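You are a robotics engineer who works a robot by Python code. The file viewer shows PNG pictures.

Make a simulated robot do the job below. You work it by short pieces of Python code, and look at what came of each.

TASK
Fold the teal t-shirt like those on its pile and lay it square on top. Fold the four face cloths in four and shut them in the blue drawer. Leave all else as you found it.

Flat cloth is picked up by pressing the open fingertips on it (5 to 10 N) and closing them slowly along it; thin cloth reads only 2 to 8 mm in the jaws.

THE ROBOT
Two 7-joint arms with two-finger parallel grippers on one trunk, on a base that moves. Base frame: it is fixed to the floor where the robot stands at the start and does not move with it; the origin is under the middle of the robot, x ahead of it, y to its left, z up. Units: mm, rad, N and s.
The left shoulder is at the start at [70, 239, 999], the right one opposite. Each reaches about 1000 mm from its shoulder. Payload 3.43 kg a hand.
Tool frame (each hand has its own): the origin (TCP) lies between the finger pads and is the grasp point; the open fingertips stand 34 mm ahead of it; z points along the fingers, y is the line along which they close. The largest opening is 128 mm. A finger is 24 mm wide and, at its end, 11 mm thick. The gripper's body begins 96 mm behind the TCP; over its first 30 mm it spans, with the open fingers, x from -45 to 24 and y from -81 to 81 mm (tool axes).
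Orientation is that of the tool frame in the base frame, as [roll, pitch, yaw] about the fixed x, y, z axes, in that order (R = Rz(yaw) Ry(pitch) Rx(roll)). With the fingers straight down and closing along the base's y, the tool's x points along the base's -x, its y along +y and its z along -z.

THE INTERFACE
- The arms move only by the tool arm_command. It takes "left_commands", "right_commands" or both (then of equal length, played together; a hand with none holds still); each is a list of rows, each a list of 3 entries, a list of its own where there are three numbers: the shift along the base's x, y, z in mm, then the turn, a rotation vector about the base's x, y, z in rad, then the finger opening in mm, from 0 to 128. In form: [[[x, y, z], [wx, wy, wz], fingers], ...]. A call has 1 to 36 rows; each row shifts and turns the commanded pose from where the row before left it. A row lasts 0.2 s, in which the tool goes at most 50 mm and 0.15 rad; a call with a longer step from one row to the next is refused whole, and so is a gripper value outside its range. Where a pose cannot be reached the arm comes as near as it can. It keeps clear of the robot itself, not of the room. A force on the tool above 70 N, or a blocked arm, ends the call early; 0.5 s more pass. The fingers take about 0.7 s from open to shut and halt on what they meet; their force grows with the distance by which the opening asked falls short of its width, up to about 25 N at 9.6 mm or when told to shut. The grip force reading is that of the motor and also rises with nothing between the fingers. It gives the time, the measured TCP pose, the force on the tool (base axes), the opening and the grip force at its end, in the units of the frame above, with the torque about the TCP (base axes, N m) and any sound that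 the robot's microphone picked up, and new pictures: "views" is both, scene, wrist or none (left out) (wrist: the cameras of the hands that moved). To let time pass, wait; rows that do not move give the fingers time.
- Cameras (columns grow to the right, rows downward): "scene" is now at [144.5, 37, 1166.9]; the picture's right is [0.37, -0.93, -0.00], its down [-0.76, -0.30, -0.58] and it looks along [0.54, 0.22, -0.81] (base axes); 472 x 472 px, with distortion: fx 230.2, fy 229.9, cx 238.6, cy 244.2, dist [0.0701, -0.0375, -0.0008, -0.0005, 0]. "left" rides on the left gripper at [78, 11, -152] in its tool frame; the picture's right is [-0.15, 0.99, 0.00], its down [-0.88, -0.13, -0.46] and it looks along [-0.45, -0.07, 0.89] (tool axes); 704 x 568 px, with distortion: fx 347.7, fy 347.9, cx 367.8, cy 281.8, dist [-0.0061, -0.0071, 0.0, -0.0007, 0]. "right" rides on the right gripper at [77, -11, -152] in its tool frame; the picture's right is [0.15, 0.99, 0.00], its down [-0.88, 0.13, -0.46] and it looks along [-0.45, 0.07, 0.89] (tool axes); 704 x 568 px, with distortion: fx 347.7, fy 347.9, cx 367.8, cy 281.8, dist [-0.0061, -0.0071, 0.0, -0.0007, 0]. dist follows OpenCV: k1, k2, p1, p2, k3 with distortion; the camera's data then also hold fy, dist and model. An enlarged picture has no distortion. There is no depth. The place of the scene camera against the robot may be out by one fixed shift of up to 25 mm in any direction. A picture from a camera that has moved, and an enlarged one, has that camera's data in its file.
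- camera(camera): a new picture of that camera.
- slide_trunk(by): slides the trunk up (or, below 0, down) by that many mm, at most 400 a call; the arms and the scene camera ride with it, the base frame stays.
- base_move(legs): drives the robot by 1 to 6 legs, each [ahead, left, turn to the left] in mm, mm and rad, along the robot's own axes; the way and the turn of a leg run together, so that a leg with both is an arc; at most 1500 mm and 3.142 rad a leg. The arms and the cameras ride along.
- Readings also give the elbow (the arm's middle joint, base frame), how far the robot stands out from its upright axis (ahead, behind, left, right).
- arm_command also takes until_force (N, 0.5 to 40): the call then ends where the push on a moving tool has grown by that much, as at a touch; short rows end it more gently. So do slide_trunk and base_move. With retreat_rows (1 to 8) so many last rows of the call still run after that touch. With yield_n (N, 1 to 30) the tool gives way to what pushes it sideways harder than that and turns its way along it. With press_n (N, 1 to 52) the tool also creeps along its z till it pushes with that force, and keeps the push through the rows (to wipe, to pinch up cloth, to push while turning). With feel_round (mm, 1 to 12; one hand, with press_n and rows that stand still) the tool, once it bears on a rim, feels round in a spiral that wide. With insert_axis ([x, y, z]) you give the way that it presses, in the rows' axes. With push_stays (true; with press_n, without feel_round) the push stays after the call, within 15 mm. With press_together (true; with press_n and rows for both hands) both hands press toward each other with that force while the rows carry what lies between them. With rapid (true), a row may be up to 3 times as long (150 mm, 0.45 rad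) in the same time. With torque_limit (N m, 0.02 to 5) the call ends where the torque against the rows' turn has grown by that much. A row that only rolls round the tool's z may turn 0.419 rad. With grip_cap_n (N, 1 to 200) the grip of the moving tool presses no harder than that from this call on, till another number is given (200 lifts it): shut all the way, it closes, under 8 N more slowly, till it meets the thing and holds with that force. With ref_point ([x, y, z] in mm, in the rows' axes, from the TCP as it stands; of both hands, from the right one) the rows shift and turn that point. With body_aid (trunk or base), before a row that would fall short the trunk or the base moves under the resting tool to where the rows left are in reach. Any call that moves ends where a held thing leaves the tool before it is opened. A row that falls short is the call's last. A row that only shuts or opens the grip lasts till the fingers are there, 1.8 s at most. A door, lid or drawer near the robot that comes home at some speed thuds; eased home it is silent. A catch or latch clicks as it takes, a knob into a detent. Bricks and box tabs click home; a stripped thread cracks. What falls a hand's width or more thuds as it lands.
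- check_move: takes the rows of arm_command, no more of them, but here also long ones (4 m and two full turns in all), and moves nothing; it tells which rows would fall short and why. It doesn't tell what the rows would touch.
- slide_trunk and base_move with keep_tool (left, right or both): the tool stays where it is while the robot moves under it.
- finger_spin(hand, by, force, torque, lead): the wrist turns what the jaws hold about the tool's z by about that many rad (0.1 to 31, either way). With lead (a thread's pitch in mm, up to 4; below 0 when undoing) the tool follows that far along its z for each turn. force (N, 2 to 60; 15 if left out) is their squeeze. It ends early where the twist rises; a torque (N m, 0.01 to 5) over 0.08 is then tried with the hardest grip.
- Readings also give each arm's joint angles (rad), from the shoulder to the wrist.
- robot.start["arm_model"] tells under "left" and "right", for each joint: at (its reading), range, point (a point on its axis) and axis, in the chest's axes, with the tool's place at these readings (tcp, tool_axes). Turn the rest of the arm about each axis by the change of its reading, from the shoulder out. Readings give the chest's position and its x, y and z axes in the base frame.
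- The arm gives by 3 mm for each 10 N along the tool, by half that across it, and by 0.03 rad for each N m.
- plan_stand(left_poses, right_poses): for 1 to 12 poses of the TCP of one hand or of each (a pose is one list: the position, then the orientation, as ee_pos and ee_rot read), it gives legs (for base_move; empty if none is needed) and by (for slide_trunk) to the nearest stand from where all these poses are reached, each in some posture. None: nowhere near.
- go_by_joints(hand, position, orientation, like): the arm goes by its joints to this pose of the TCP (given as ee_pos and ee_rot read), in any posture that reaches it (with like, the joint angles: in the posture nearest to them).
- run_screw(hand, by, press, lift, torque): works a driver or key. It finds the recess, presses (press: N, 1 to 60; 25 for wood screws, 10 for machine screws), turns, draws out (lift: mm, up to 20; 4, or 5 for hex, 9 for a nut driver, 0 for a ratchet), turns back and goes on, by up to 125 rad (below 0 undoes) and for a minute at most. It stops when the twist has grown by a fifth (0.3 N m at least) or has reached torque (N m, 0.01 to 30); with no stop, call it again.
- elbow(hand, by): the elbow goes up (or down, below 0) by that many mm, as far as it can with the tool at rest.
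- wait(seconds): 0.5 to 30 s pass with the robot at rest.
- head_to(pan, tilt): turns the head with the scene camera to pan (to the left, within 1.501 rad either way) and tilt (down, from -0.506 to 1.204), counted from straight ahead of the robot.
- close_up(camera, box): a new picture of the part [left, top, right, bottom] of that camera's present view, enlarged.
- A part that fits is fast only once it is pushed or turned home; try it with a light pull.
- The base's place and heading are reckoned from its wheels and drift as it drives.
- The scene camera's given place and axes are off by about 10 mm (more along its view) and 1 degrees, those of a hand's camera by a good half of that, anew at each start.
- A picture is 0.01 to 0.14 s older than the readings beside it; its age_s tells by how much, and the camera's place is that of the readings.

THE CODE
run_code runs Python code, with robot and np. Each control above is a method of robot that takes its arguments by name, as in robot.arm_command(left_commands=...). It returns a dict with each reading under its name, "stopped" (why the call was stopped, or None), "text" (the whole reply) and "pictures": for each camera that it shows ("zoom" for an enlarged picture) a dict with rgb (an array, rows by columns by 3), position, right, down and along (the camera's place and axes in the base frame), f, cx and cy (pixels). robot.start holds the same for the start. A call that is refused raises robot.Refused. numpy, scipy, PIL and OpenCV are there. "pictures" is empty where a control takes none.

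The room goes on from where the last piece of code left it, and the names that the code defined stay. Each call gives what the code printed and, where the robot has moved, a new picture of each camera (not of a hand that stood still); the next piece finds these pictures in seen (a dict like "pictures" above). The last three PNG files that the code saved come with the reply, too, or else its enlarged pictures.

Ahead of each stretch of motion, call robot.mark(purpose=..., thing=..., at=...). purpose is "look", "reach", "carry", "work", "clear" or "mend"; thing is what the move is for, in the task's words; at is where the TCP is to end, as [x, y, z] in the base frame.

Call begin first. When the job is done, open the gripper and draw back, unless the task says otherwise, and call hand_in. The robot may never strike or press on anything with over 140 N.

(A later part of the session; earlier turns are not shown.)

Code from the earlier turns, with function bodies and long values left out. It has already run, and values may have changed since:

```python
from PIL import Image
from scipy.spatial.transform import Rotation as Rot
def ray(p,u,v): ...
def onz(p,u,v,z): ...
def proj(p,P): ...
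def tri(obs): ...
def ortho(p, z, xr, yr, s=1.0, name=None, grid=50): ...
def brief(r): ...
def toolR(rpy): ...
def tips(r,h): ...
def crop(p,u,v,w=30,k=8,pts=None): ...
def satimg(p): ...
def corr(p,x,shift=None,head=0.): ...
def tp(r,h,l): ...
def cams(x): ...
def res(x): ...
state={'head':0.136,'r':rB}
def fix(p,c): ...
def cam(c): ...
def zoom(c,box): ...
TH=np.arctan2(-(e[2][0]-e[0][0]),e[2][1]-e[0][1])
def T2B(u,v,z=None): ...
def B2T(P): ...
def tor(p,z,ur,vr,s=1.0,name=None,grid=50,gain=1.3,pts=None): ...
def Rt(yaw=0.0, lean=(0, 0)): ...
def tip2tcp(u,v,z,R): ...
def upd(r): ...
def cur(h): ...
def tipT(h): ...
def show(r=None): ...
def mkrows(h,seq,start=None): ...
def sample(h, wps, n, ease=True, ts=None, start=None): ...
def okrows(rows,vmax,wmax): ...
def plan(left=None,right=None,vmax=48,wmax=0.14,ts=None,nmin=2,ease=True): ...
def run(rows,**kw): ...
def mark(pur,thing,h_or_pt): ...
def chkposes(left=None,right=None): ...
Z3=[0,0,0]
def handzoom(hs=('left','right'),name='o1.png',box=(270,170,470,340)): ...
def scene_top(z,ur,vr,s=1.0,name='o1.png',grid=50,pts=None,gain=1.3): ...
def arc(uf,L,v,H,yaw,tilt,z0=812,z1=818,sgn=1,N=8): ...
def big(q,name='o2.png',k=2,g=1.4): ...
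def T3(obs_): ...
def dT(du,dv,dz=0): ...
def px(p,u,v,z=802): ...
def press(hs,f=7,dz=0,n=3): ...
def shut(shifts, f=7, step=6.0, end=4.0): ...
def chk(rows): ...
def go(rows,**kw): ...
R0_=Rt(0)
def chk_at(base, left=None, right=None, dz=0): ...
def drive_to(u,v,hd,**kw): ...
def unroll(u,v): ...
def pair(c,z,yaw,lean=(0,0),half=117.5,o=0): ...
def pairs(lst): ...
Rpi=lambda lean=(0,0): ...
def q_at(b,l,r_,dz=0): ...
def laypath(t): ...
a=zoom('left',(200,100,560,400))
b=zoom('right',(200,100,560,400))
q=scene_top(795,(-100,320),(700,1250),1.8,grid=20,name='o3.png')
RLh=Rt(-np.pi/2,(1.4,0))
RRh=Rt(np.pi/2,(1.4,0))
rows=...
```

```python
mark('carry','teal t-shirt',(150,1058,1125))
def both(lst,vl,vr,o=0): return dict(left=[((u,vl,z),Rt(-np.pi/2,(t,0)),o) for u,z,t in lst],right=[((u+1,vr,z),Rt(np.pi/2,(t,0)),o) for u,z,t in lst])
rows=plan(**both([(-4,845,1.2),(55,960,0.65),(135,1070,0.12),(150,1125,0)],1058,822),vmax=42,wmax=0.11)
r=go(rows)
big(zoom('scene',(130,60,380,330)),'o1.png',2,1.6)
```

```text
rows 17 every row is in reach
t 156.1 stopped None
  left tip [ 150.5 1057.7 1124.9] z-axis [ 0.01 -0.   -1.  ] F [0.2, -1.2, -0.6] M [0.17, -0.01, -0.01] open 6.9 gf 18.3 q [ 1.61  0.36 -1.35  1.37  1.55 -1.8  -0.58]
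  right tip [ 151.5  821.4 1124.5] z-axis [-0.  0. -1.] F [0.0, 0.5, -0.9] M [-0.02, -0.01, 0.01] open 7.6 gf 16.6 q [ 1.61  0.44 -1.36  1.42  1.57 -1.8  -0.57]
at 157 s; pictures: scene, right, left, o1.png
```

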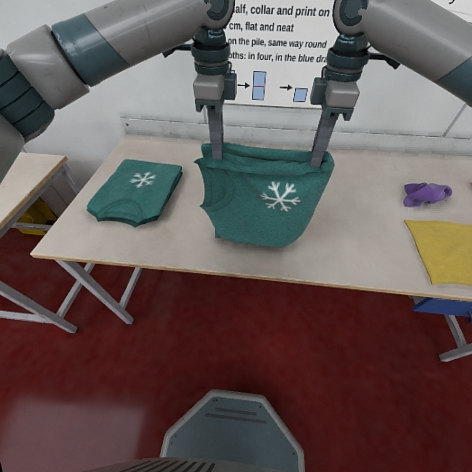

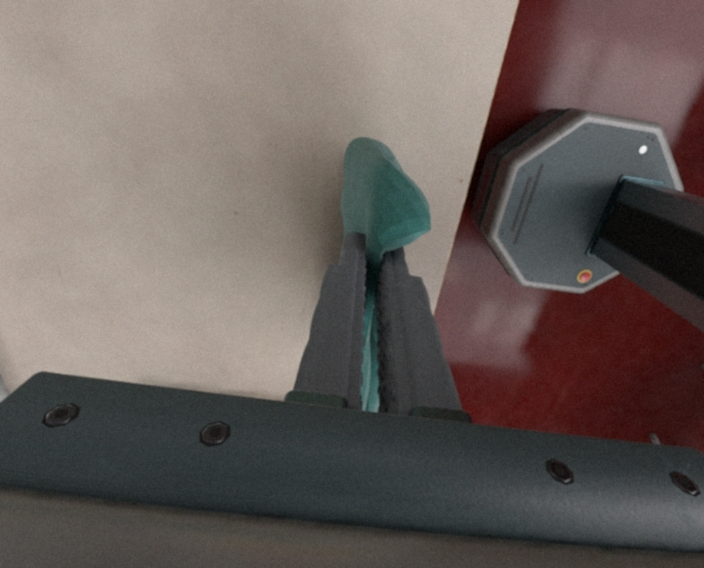

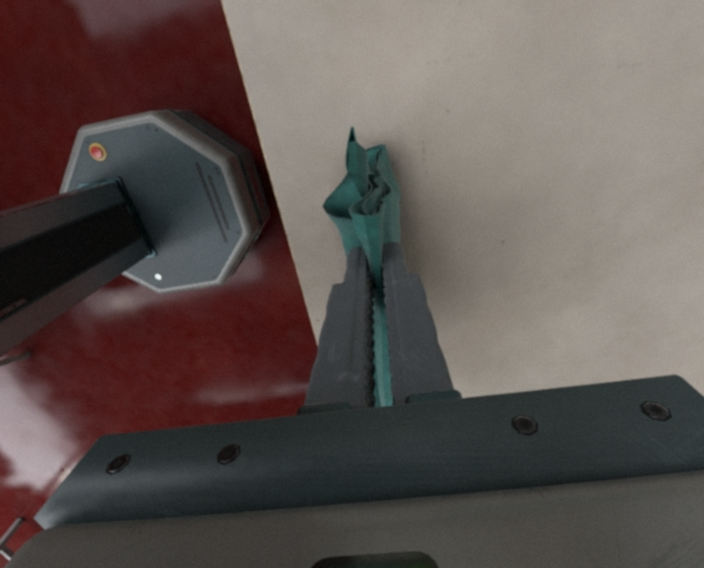

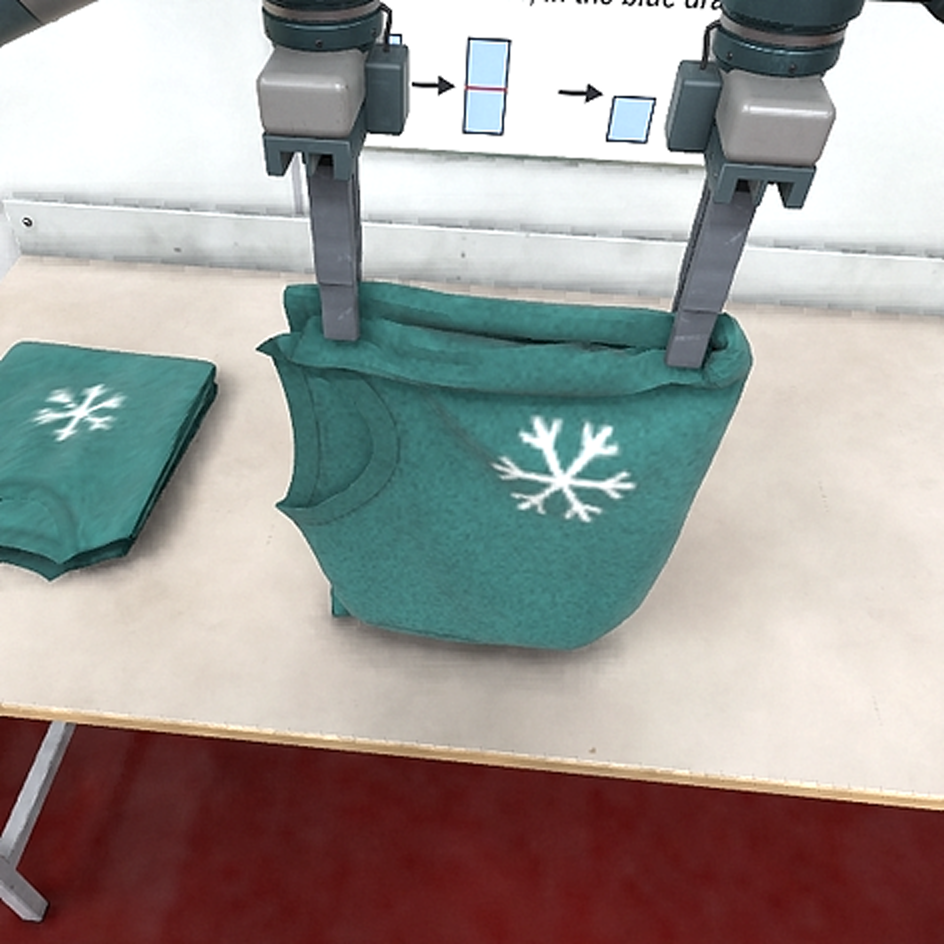

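```python
def pairS(c,z,th,lean=(0,0),half=118,o=0):
    d=np.array([-np.sin(th),np.cos(th)])*half
    return ((c[0]+d[0],c[1]+d[1],z),Rt(-np.pi/2+th,lean),o),((c[0]-d[0],c[1]-d[1],z),Rt(np.pi/2+th,lean),o)
def pairsS(lst):
    a=[pairS(*x) for x in lst];return dict(left=[x[0] for x in a],right=[x[1] for x in a])
bx=B2T(state['r']['robot x, y, heading'][:2]);bh=state['r']['robot x, y, heading'][2]-TH
c=bx+Rot.from_euler('z',bh).apply([470,-280,0])[:2];print(c)
th=np.pi/2-0.027-0.5+bh
rows=plan(**pairsS([((60,830),1128,0.5),(c,1130,th)]),vmax=34,wmax=0.1)
print(chk(rows))
T=np.pi/2-0.027
lp=pairsS([((341,1295),1110,T),((341,1430),1000,T,(0,-0.35)),((341,1549),862,T,(0,-0.7)),((341,1590),890,T,(0,-0.7))])
for b in [(-215,1365,0.5),(-230,1375,0.5),(-215,1385,0.45),(-230,1350,0.55)]:
    for dz in (0,-60): print(b,dz,q_at(b,lp['left'],lp['right'],dz))
```

```text
[-64.646 673.662]
rows 17 every row is in reach
True
(-215, 1365, 0.5) 0 (False, [('right', '4', 'the arm is stretched', '25.0')])
(-215, 1365, 0.5) -60 (True, [])
(-230, 1375, 0.5) 0 (False, [('right', '4', 'the arm is stretched', '30.0')])
(-230, 1375, 0.5) -60 (True, [])
(-215, 1385, 0.45) 0 (False, [('right', '4', 'the arm is stretched', '19.0')])
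(-215, 1385, 0.45) -60 (True, [])
(-230, 1350, 0.55) 0 (False, [('right', '4', 'the arm is stretched', '44.0')])
(-230, 1350, 0.55) -60 (False, [('right', '4', 'the arm is stretched', '13.0')])
at 158 s; pictures: scene
```

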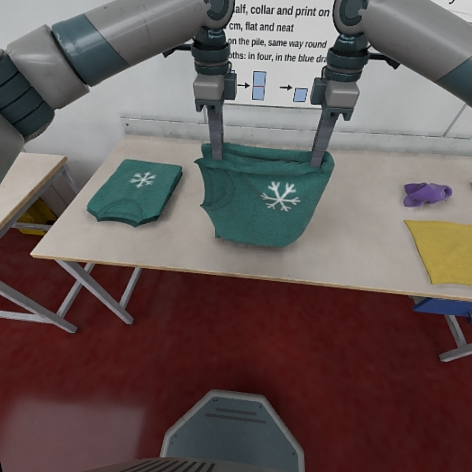

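```python
mark('carry','teal t-shirt',(223,1300,1130))
r=run(rows)
r=drive_to(-225,1368,0.5)
big(zoom('scene',(100,80,472,452)),'o1.png',2,1.6)
```

```text
t 162.2 stopped None
  left tip [-168.1  730.5 1130.3] z-axis [-0.01 -0.   -1.  ] F [0.6, -0.4, -0.2] M [0.07, 0.0, -0.06] open 6.9 gf 18.2 q [ 1.73 -0.26 -1.42  1.72  1.74 -1.65  1.46]
  right tip [  37.8  615.9 1130.1] z-axis [ 0.  0. -1.] F [-0.1, 0.4, -0.9] M [-0.03, 0.06, -0.04] open 7.3 gf 16.2 q [ 1.62  0.98 -1.35  1.87  1.67 -1.81 -1.7 ]
t 166.2 stopped None
  left tip [ 204.1 1345.5 1130.1] z-axis [-0.   -0.01 -1.  ] F [1.0, 0.1, -0.2] M [0.01, 0.09, -0.04] open 6.9 gf 18.2 q [ 1.73 -0.26 -1.42  1.72  1.74 -1.65  1.46]
  right tip [ 439.2 1335.9 1129.9] z-axis [-0. -0. -1.] F [-0.5, 0.3, -0.8] M [-0.08, 0.0, -0.07] open 7.3 gf 15.4 q [ 1.62  0.97 -1.35  1.87  1.67 -1.81 -1.7 ]
base [-222.1 1370.2] 0.49
at 167 s; pictures: scene, right, left, o1.png
```

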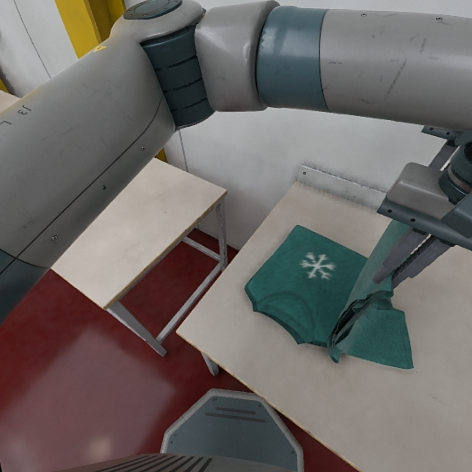

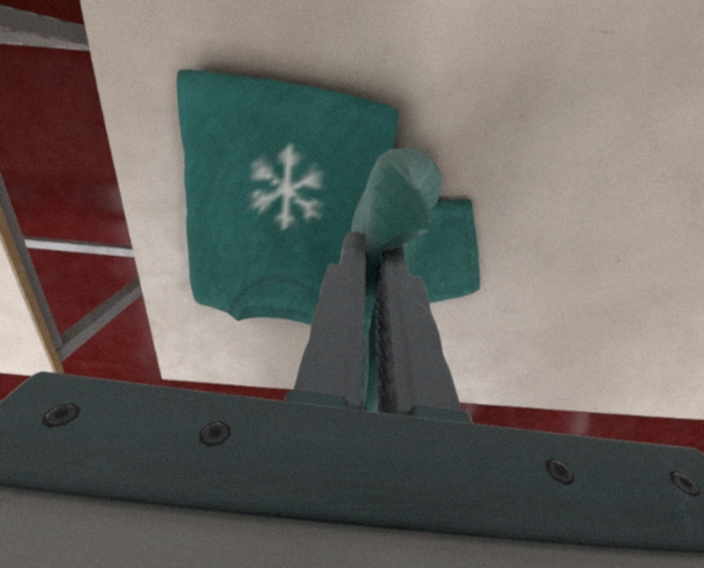

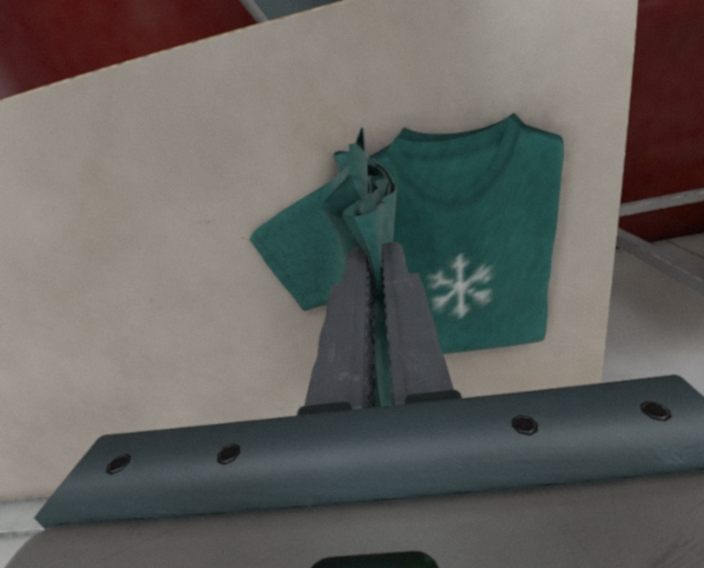

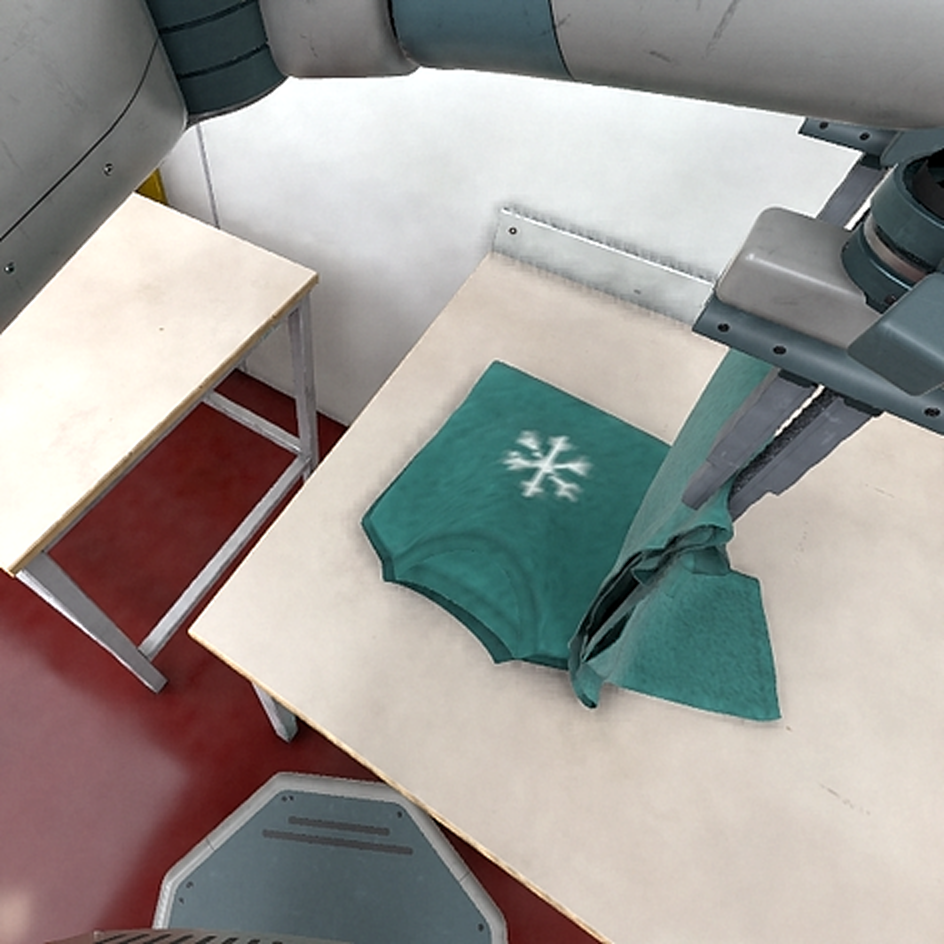

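```python
big(zoom('scene',(300,260,430,390)),'o1.png',2,1.8)
big(zoom('left',(230,100,470,330)),'o2.png',1.4,1.8)
big(zoom('right',(300,110,520,330)),'o3.png',1.4,1.8)
cl,cr=cam('left'),cam('right')
print([px(cl,*p) for p in [(250,236),(303,310),(330,182)]],[px(cr,*p) for p in [(471,198),(480,289)]])
print([px(cl,*p,836) for p in [(404,133),(517,120),(563,139),(546,340)]],[px(cr,*p,836) for p in [(180,71),(398,110),(195,300)]])
```

```text
[array([ 259.5, 1136.4,  802. ]), array([ 403.6, 1180.4,  802. ]), array([ 204.2, 1278.3,  802. ])] [array([ 409.8, 1182.9,  802. ]), array([ 265.5, 1131.5,  802. ])]
[array([ 158.2, 1390.4,  836. ]), array([ 170.6, 1530.6,  836. ]), array([ 204.1, 1587.7,  836. ]), array([ 517.3, 1573.8,  836. ])] [array([ 523.3, 1566.8,  836. ]), array([ 510.9, 1307.6,  836. ]), array([ 211. , 1582.8,  836. ])]
at 167 s; pictures: o1.png, o2.png, o3.png
```

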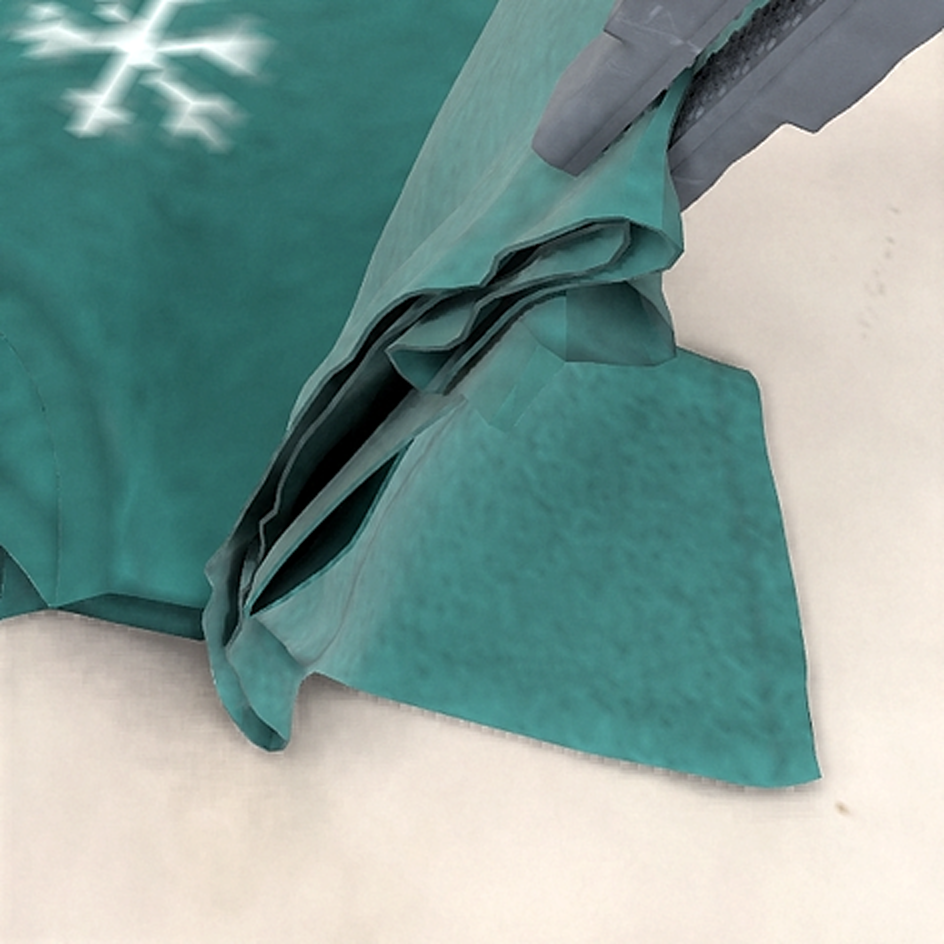

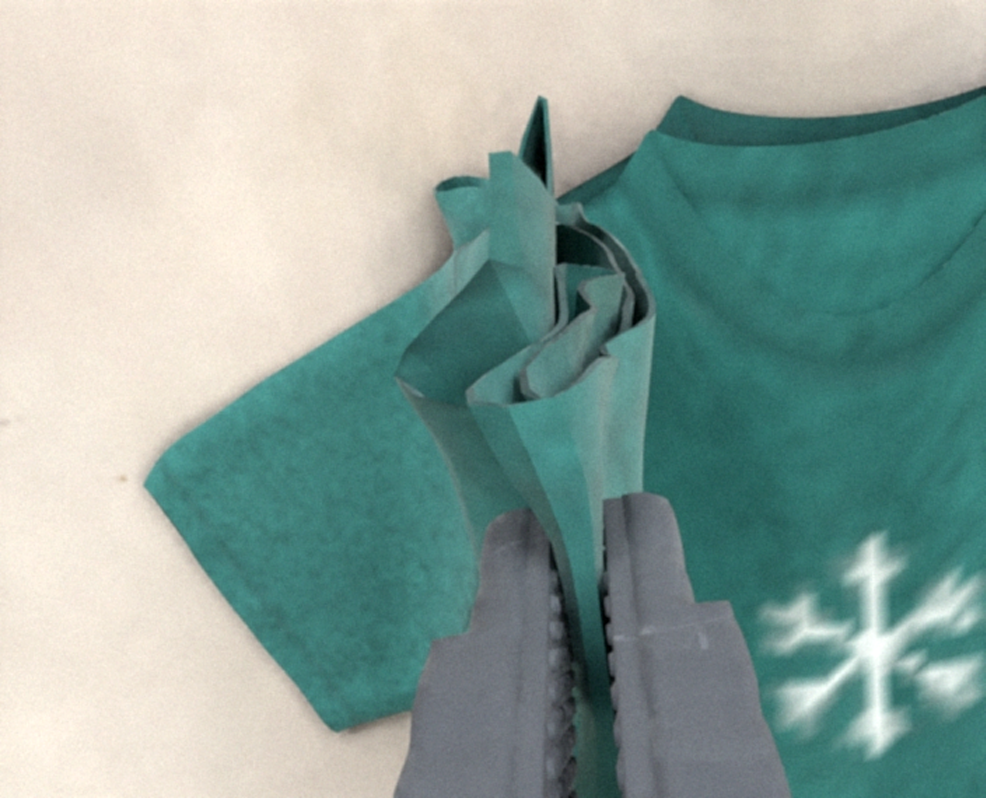

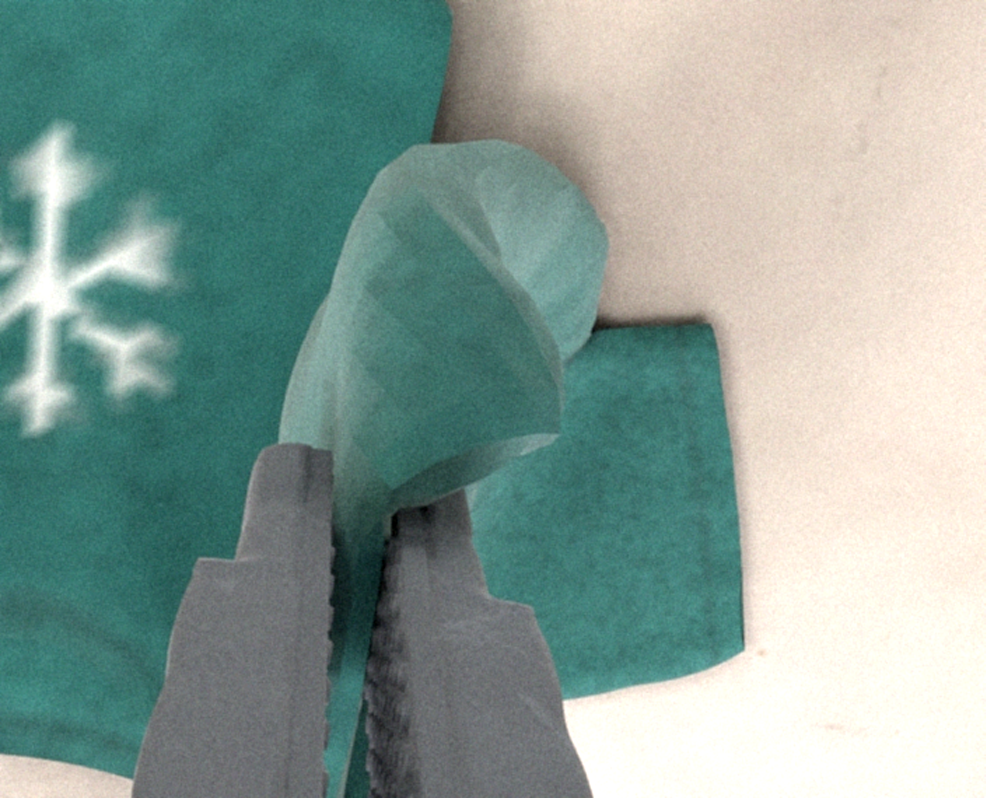

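```python
vc=950
def pick_seq(t=1.3,sg=1):
    # L at the -v corner, R at the +v corner, fingers toward +u; cameras on the outer sides
    L=[((-70,vc-115,900),Rt(np.pi/2,(0.5,0)),80),((-70,vc-115,800),Rt(np.pi/2,(t,0)),80),((-7,vc-115,805),Rt(np.pi/2,(t,0)),0),((0,vc-115,950),Rt(np.pi/2,(0.6,0)),0),((0,vc-115,1100),Rt(np.pi/2),0)]
    R=[((-70,vc+115,900),Rt(sg*np.pi/2,(0.5,0)),80),((-70,vc+115,800),Rt(sg*np.pi/2,(t,0)),80),((-7,vc+115,805),Rt(sg*np.pi/2,(t,0)),0),((0,vc+115,950),Rt(sg*np.pi/2,(0.6,0)),0),((0,vc+115,1100),Rt(sg*np.pi/2),0)]
    return L,R
for b in [(-290,vc-500,1.57),(-290,vc-450,1.4),(-330,vc-450,1.3),(-260,vc-500,1.45)]:
    for dz in (0,-100):
        print(b,dz,q_at(b,*pick_seq(1.2,-1),dz))
```

```text
(-290, 450, 1.57) 0 (True, [])
(-290, 450, 1.57) -100 (True, [])
(-290, 500, 1.4) 0 (True, [])
(-290, 500, 1.4) -100 (True, [])
(-330, 500, 1.3) 0 (True, [])
(-330, 500, 1.3) -100 (True, [])
(-260, 450, 1.45) 0 (True, [])
(-260, 450, 1.45) -100 (True, [])
at 167 s; pictures: scene
```

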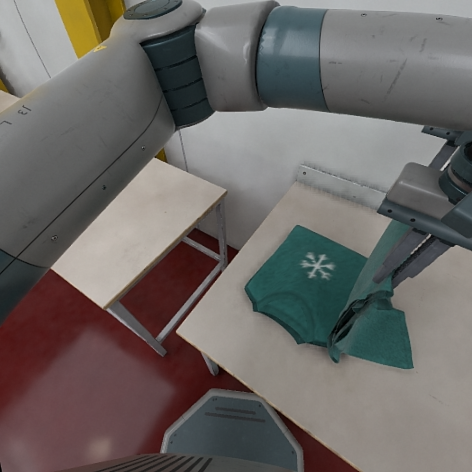

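```python
mark('mend','teal t-shirt',(560,1058,1300))
r=upd(robot.slide_trunk(by=158));show(r)
r=drive_to(-240,935,0.02)
rows=plan(**pairsS([((420,800),1300,0.55,(0.1,0)),((565,935),1305,0,(0.35,0))]),vmax=36,wmax=0.1)
r=go(rows)
big(zoom('scene',(110,20,400,310)),'o1.png',2,1.6)
```

```text
t 170.1 stopped None
  left tip [ 204.3 1344.4 1287.2] z-axis [-0.   -0.01 -1.  ] F [0.7, -0.2, -0.7] M [0.05, 0.05, -0.05] open 6.9 gf 18.6 q [ 1.73 -0.26 -1.42  1.73  1.74 -1.65  1.46]
  right tip [ 439.5 1335.  1287. ] z-axis [ 0.  0. -1.] F [-0.1, 0.4, -1.0] M [-0.07, 0.04, -0.04] open 7.3 gf 15.4 q [ 1.61  0.98 -1.34  1.87  1.67 -1.81 -1.7 ]
t 174.1 stopped None
  left tip [ 127.   704.7 1287.8] z-axis [-0.01 -0.   -1.  ] F [0.2, -0.4, 0.0] M [0.03, -0.03, 0.04] open 6.9 gf 18.3 q [ 1.73 -0.26 -1.42  1.72  1.74 -1.65  1.46]
  right tip [ 332.2  588.9 1287.8] z-axis [ 0.  0. -1.] F [-0.1, 0.5, -0.5] M [-0.07, 0.04, 0.06] open 7.1 gf 14.8 q [ 1.61  0.98 -1.34  1.87  1.67 -1.81 -1.7 ]
base [-238.4  923.7] 0.01
rows 19 every row is in reach
t 180.2 stopped None
  left tip [ 565.5 1056.6 1304.8] z-axis [ 0.34  0.   -0.94] F [-0.6, 0.0, 0.5] M [-0.1, 0.0, 0.05] open 6.7 gf 18.4 q [ 1.69  0.37 -1.48  1.27  1.36 -1.5  -0.68]
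  right tip [ 566.1  820.5 1305. ] z-axis [ 0.34 -0.   -0.94] F [-0.8, 0.3, -1.2] M [0.0, -0.11, 0.03] open 6.9 gf 15.3 q [ 1.64  0.36 -1.4   1.29  1.29 -1.57 -0.65]
at 181 s; pictures: scene, right, left, o1.png
```

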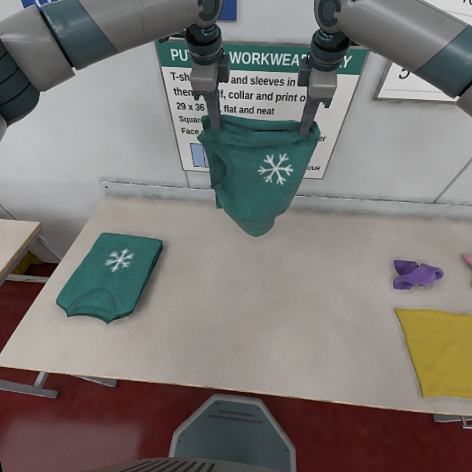

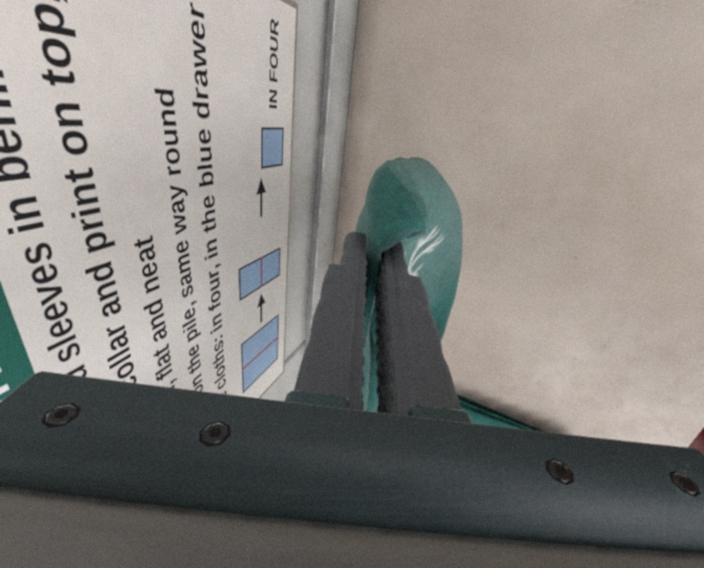

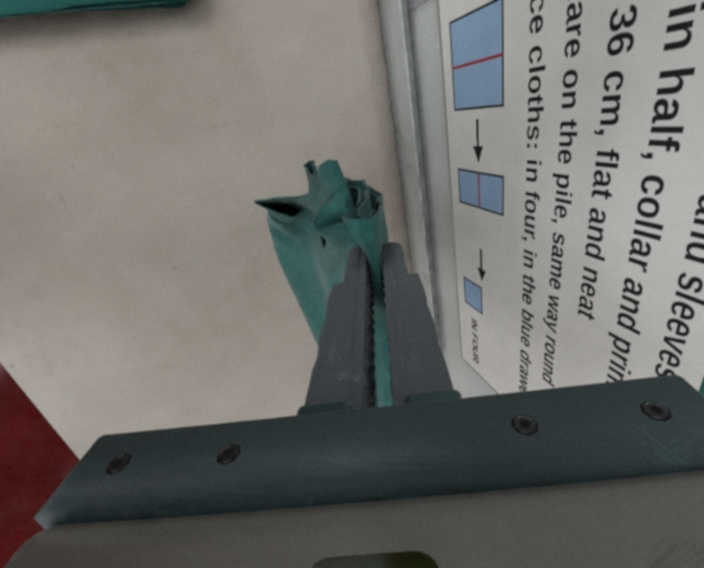

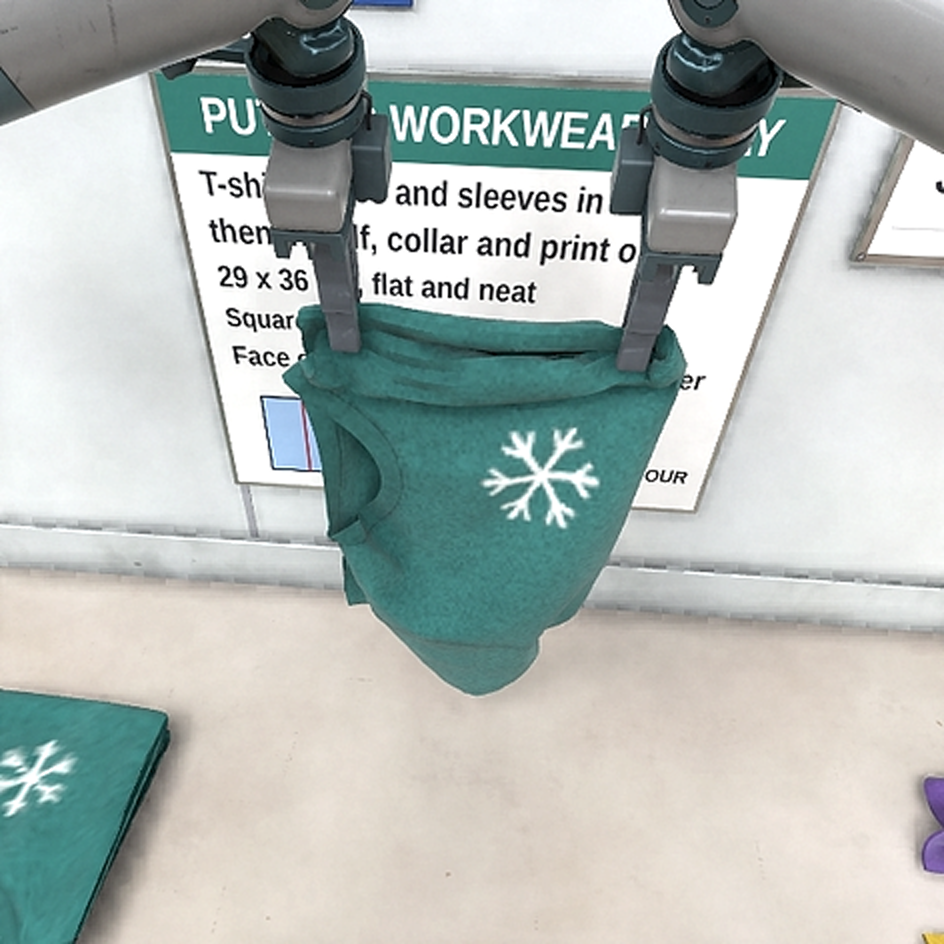

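```python
mark('mend','teal t-shirt',(82,1056,822))
for tl_ in (0.75,0.6,0.45):
    rows=plan(**both([(470,1225,0.35),(290,1040,0.35),(135,875,tl_-0.1),(82,822,tl_)],1056,820),vmax=40,wmax=0.11)
    if chk(rows): break
else: raise SystemExit
r=run(rows)
q=scene_top(808,(-20,650),(650,1250),1.4,grid=50)
big(q,'o2.png',2,1.5)
```

```text
rows 21 every row is in reach
t 187.7 stopped None
  left tip [  81.1 1054.2  822.7] z-axis [ 0.68 -0.   -0.73] F [0.4, 1.1, 2.5] M [-0.22, 0.29, -0.07] open 6.7 gf 17.5 q [ 0.56  0.51 -2.11  2.06 -0.43 -1.68  0.44]
  right tip [ 82.2 818.7 821.6] z-axis [ 0.68  0.   -0.73] F [-1.7, 0.8, -0.6] M [0.02, -0.38, -0.03] open 6.7 gf 14.4 q [ 0.55  0.47 -2.09  2.04 -0.4  -1.72  0.46]
at 188 s; pictures: scene, right, left, o1.png, o2.png
```

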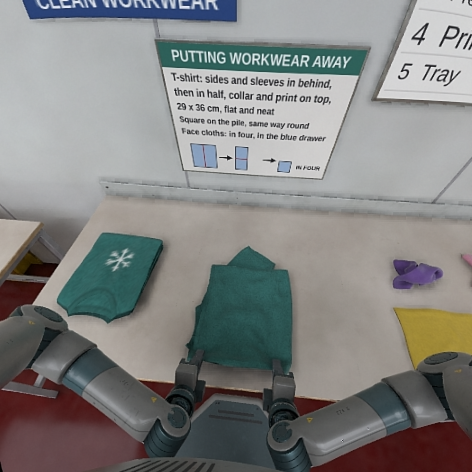

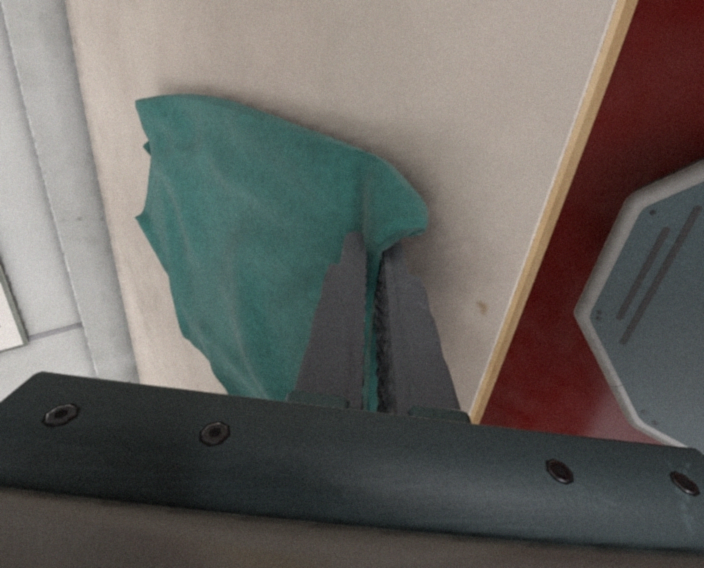

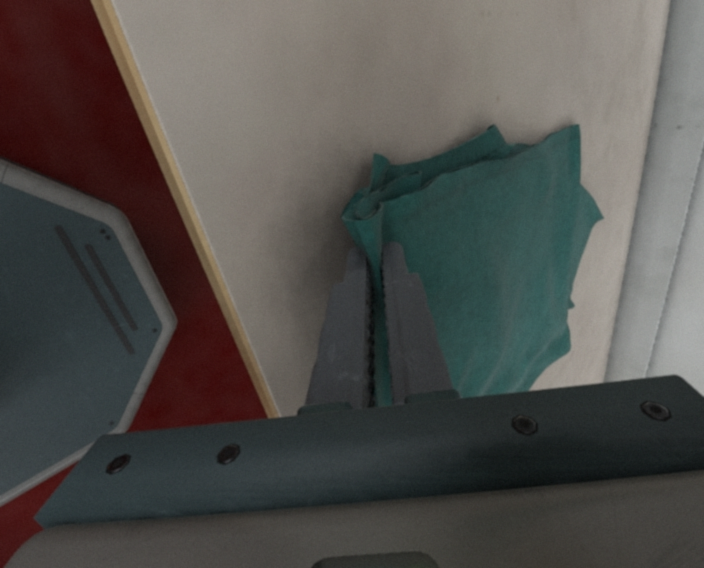

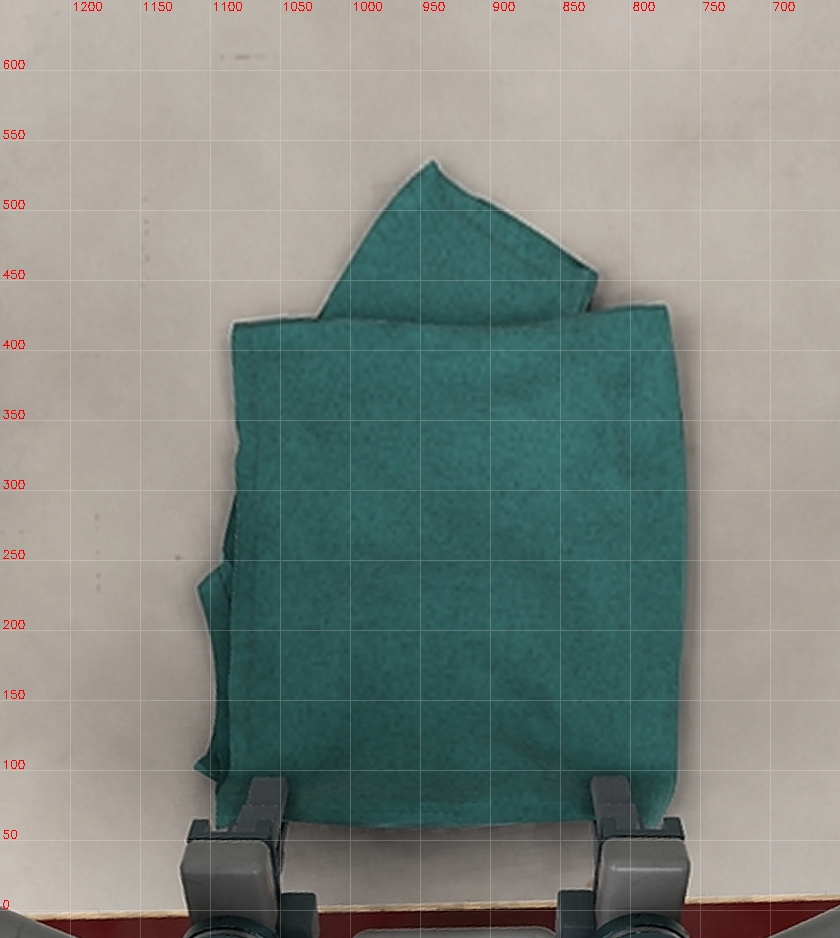

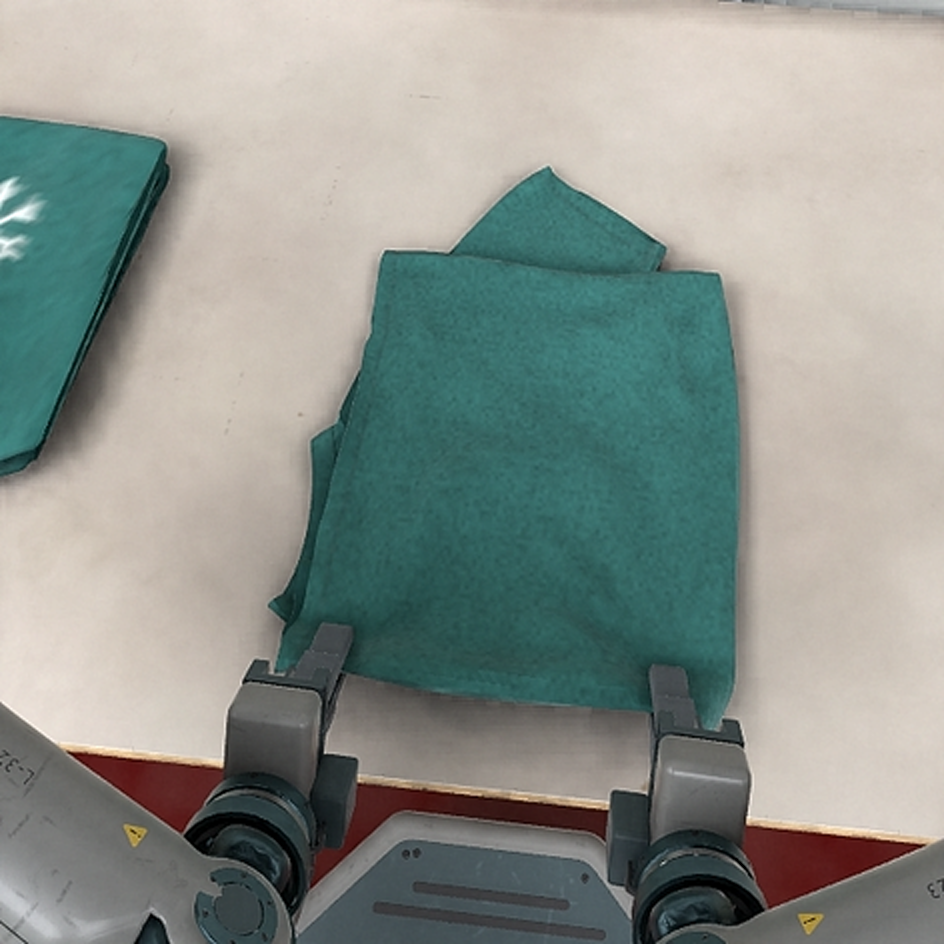

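```python
mark('mend','teal t-shirt',(92,1053,810))
RLt=Rt(-np.pi/2,(0.75,0));RRt=Rt(np.pi/2,(0.75,0))
rows=plan(left=[((79,1054,824),RLt,24),((38,1054,868),RLt,34)],right=[((80,819,823),RRt,24),((39,819,867),RRt,34)],vmax=20,ts=[1,2.2],ease=False)
r=go(rows)
rows=plan(left=[((60,1054,950),Rt(-1.0,(0.3,0)),42),((95,1053,1030),R0_,42)],right=[((200,850,960),Rt(1.0,(0.3,0)),42),((392,1045,1030),R0_,42)],ts=[1,2.2])
r=go(rows)
r=upd(robot.slide_trunk(by=-158));show(r)
a=tor(cam('left'),812,(20,260),(940,1160),2.2,None,20,1.7);b=tor(cam('right'),808,(260,500),(940,1160),2.2,None,20,1.7)
Image.fromarray(np.hstack([a,b])).save('o1.png')
```

```text
rows 9 every row is in reach
t 190.9 stopped None
  left tip [  39.5 1053.8  867.5] z-axis [ 0.68  0.   -0.73] F [-0.3, 0.9, 1.6] M [-0.19, 0.17, -0.05] open 34.0 gf 0.1 q [ 0.43  0.56 -2.02  2.21 -0.55 -1.8   0.3 ]
  right tip [ 39.1 818.4 866.6] z-axis [ 0.68  0.   -0.73] F [-1.7, 0.2, -1.3] M [-0.04, -0.3, -0.06] open 32.3 gf 0.1 q [ 0.39  0.52 -1.98  2.19 -0.55 -1.83  0.27]
rows 17 every row is in reach
t 195.0 stopped None
  left tip [  94.6 1053.8 1030. ] z-axis [ 0.01 -0.   -1.  ] F [0.3, -0.2, 0.2] M [0.03, 0.05, -0.01] open 41.2 gf 0.0 q [ 0.86  0.59 -1.37  2.47  1.01 -1.87  1.71]
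  right tip [ 391.6 1046.1 1030.3] z-axis [ 0.  0. -1.] F [0.1, -0.2, 0.0] M [0.03, 0.0, 0.01] open 41.4 gf 0.1 q [ 1.07 -0.09 -1.16  1.16  0.92 -1.74  1.1 ]
t 197.4 stopped None
  left tip [  95.6 1054.   872.3] z-axis [ 0.01 -0.01 -1.  ] F [0.3, 0.2, 1.0] M [-0.03, 0.05, 0.01] open 41.2 gf 0.1 q [ 0.86  0.59 -1.37  2.47  1.   -1.87  1.71]
  right tip [ 392.3 1046.5  872.8] z-axis [-0.  0. -1.] F [0.2, 0.1, 0.0] M [-0.01, 0.02, 0.01] open 41.4 gf 0.1 q [ 1.07 -0.09 -1.15  1.16  0.92 -1.74  1.09]
at 197 s; pictures: scene, right, left, o1.png
```

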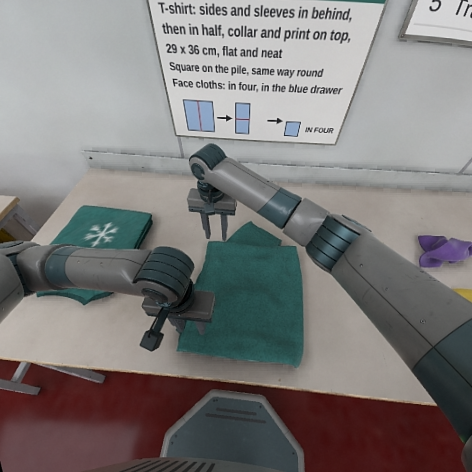

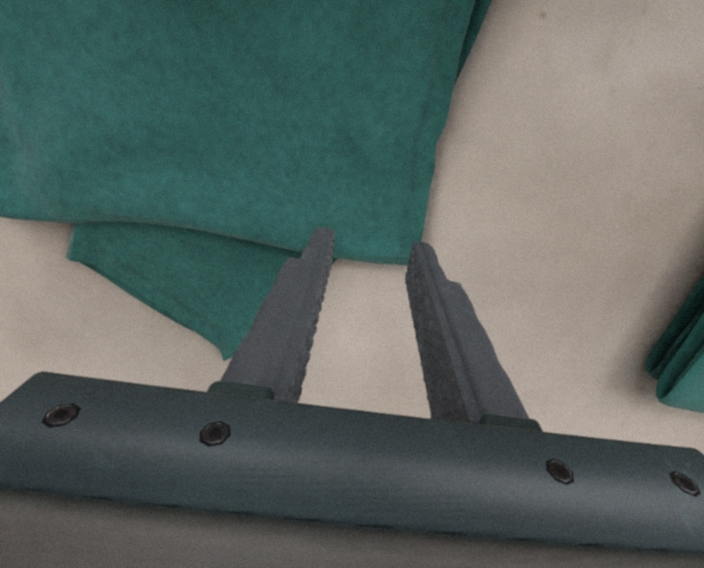

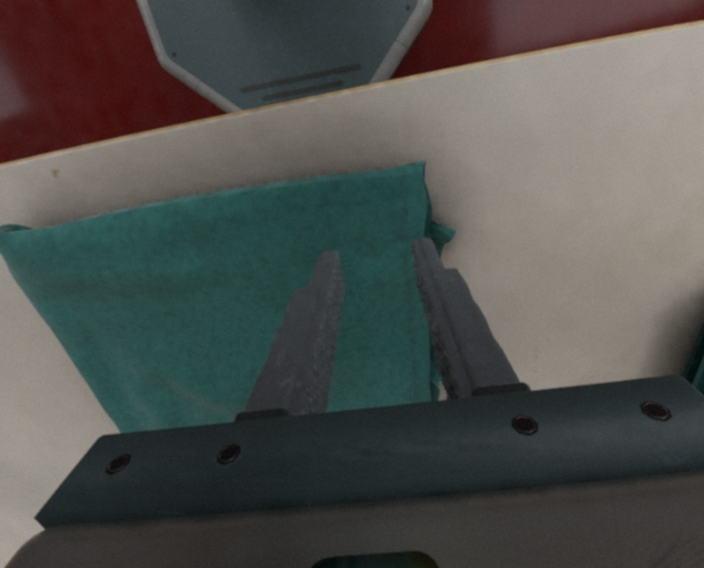

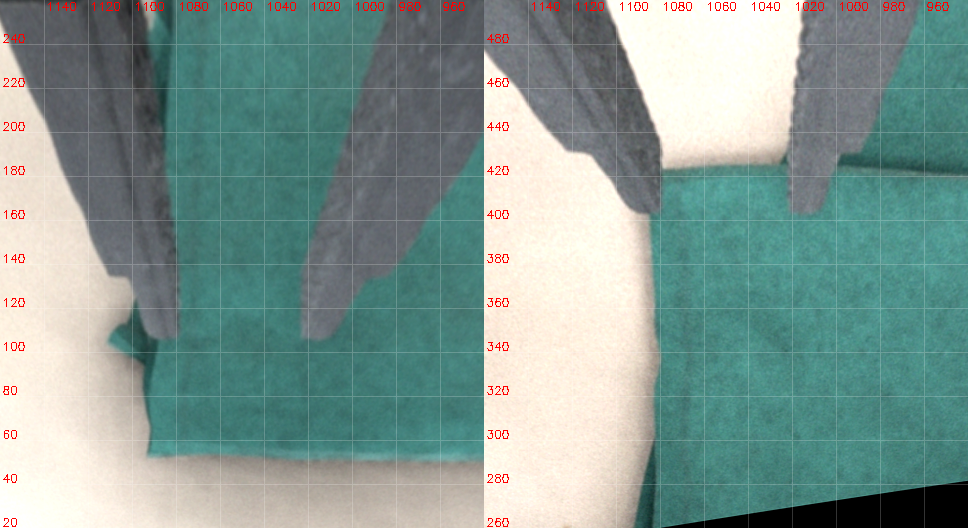

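```python
Rp=Rt(0,(0,-0.055))
r=go(plan(left=[((84,1055,835),R0_,42),((82,1055,821),R0_,42)],right=[((404,1055,828),Rp,34),((406,1055,812),Rp,34)],vmax=22,ts=[2,3]))
r=press(['left','right'],f=7,dz=5)
r=shut({'left':(0,-1),'right':(0,-1)},f=7,end=6)
l0,r0=tipT('left'),tipT('right')
mark('mend','teal t-shirt',(82,900,950))
r=go(plan(left=[((l0[0],l0[1]-25,865),R0_,0),((l0[0],920,960),R0_,0)],right=[((r0[0],r0[1]-25,860),R0_,0),((r0[0],922,958),R0_,0)],vmax=30))
big(zoom('scene',(130,170,340,380)),'o1.png',2,1.6)
```

```text
rows 4 every row is in reach
t 199.6 stopped None
  left tip [  81.6 1055.2  820.7] z-axis [-0.  0. -1.] F [-0.1, -0.6, 1.2] M [0.13, -0.02, 0.02] open 41.2 gf 0.2 q [ 0.87  0.61 -1.57  2.41  0.89 -1.72  1.73]
  right tip [ 405.2 1054.1  811.4] z-axis [-0.   -0.06 -1.  ] F [-0.1, -0.4, -0.3] M [0.08, -0.02, -0.01] open 33.4 gf 0.0 q [ 1.05 -0.18 -1.21  0.89  0.86 -1.62  1.  ]
t 200.9 stopped None
  left tip [  81.1 1055.4  813.6] z-axis [-0.  0. -1.] F [0.1, 0.0, 1.7] M [0.04, 0.01, 0.0] open 41.2 gf 0.1 q [ 0.86  0.62 -1.58  2.39  0.87 -1.7   1.72]
  right tip [ 405.9 1054.   804.5] z-axis [-0.   -0.06 -1.  ] F [-0.2, -2.2, 9.4] M [0.21, 0.08, 0.01] open 33.2 gf 0.1 q [ 1.04 -0.19 -1.21  0.87  0.86 -1.6   0.98]
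t 202.2 stopped None
  left tip [  81.  1055.5  811.4] z-axis [-0.  0. -1.] F [0.2, 0.2, 3.1] M [0.0, 0.01, 0.01] open 41.2 gf 0.1 q [ 0.86  0.62 -1.58  2.39  0.87 -1.7   1.71]
  right tip [ 406.2 1054.2  804.4] z-axis [-0.   -0.05 -1.  ] F [-0.9, -1.5, 6.8] M [0.07, 0.11, 0.01] open 33.2 gf 0.1 q [ 1.04 -0.19 -1.21  0.87  0.86 -1.6   0.98]
t 203.2 stopped None
  left tip [  80.9 1055.7  810.2] z-axis [-0.  0. -1.] F [0.3, 0.2, 4.5] M [-0.07, -0.03, 0.02] open 41.2 gf 0.1 q [ 0.86  0.62 -1.58  2.39  0.86 -1.7   1.71]
  right tip [ 406.2 1054.2  804.4] z-axis [-0.   -0.05 -1.  ] F [-0.9, -1.7, 6.4] M [0.14, 0.11, 0.01] open 33.2 gf 0.1 q [ 1.04 -0.19 -1.21  0.87  0.86 -1.6   0.98]
t 209.8 stopped None
  left tip [  81.4 1038.3  809.5] z-axis [-0.  0. -1.] F [-0.4, 1.2, 7.8] M [0.04, -0.01, 0.01] open 8.2 gf 2.9 q [ 0.85  0.57 -1.58  2.37  0.86 -1.72  1.73]
  right tip [ 405.8 1041.4  803.8] z-axis [ 0.   -0.05 -1.  ] F [-1.0, -0.1, 7.0] M [0.05, 0.09, -0.01] open 2.1 gf 25.1 q [ 1.03 -0.15 -1.2   0.93  0.85 -1.61  0.99]
rows 8 every row is in reach
t 212.1 stopped None
  left tip [ 81.8 918.4 957.8] z-axis [-0.  0. -1.] F [0.0, -0.1, -0.2] M [0.01, -0.06, 0.01] open 3.8 gf 20.9 q [ 1.34  0.17 -1.61  2.37  1.35 -1.68  2.17]
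  right tip [406.4 919.8 954.9] z-axis [-0.   -0.01 -1.  ] F [0.5, 0.4, -0.6] M [-0.09, 0.11, 0.01] open 2.1 gf 25.1 q [ 1.23  0.21 -1.23  1.44  1.19 -1.79  1.15]
at 213 s; pictures: scene, right, left, o1.png
```

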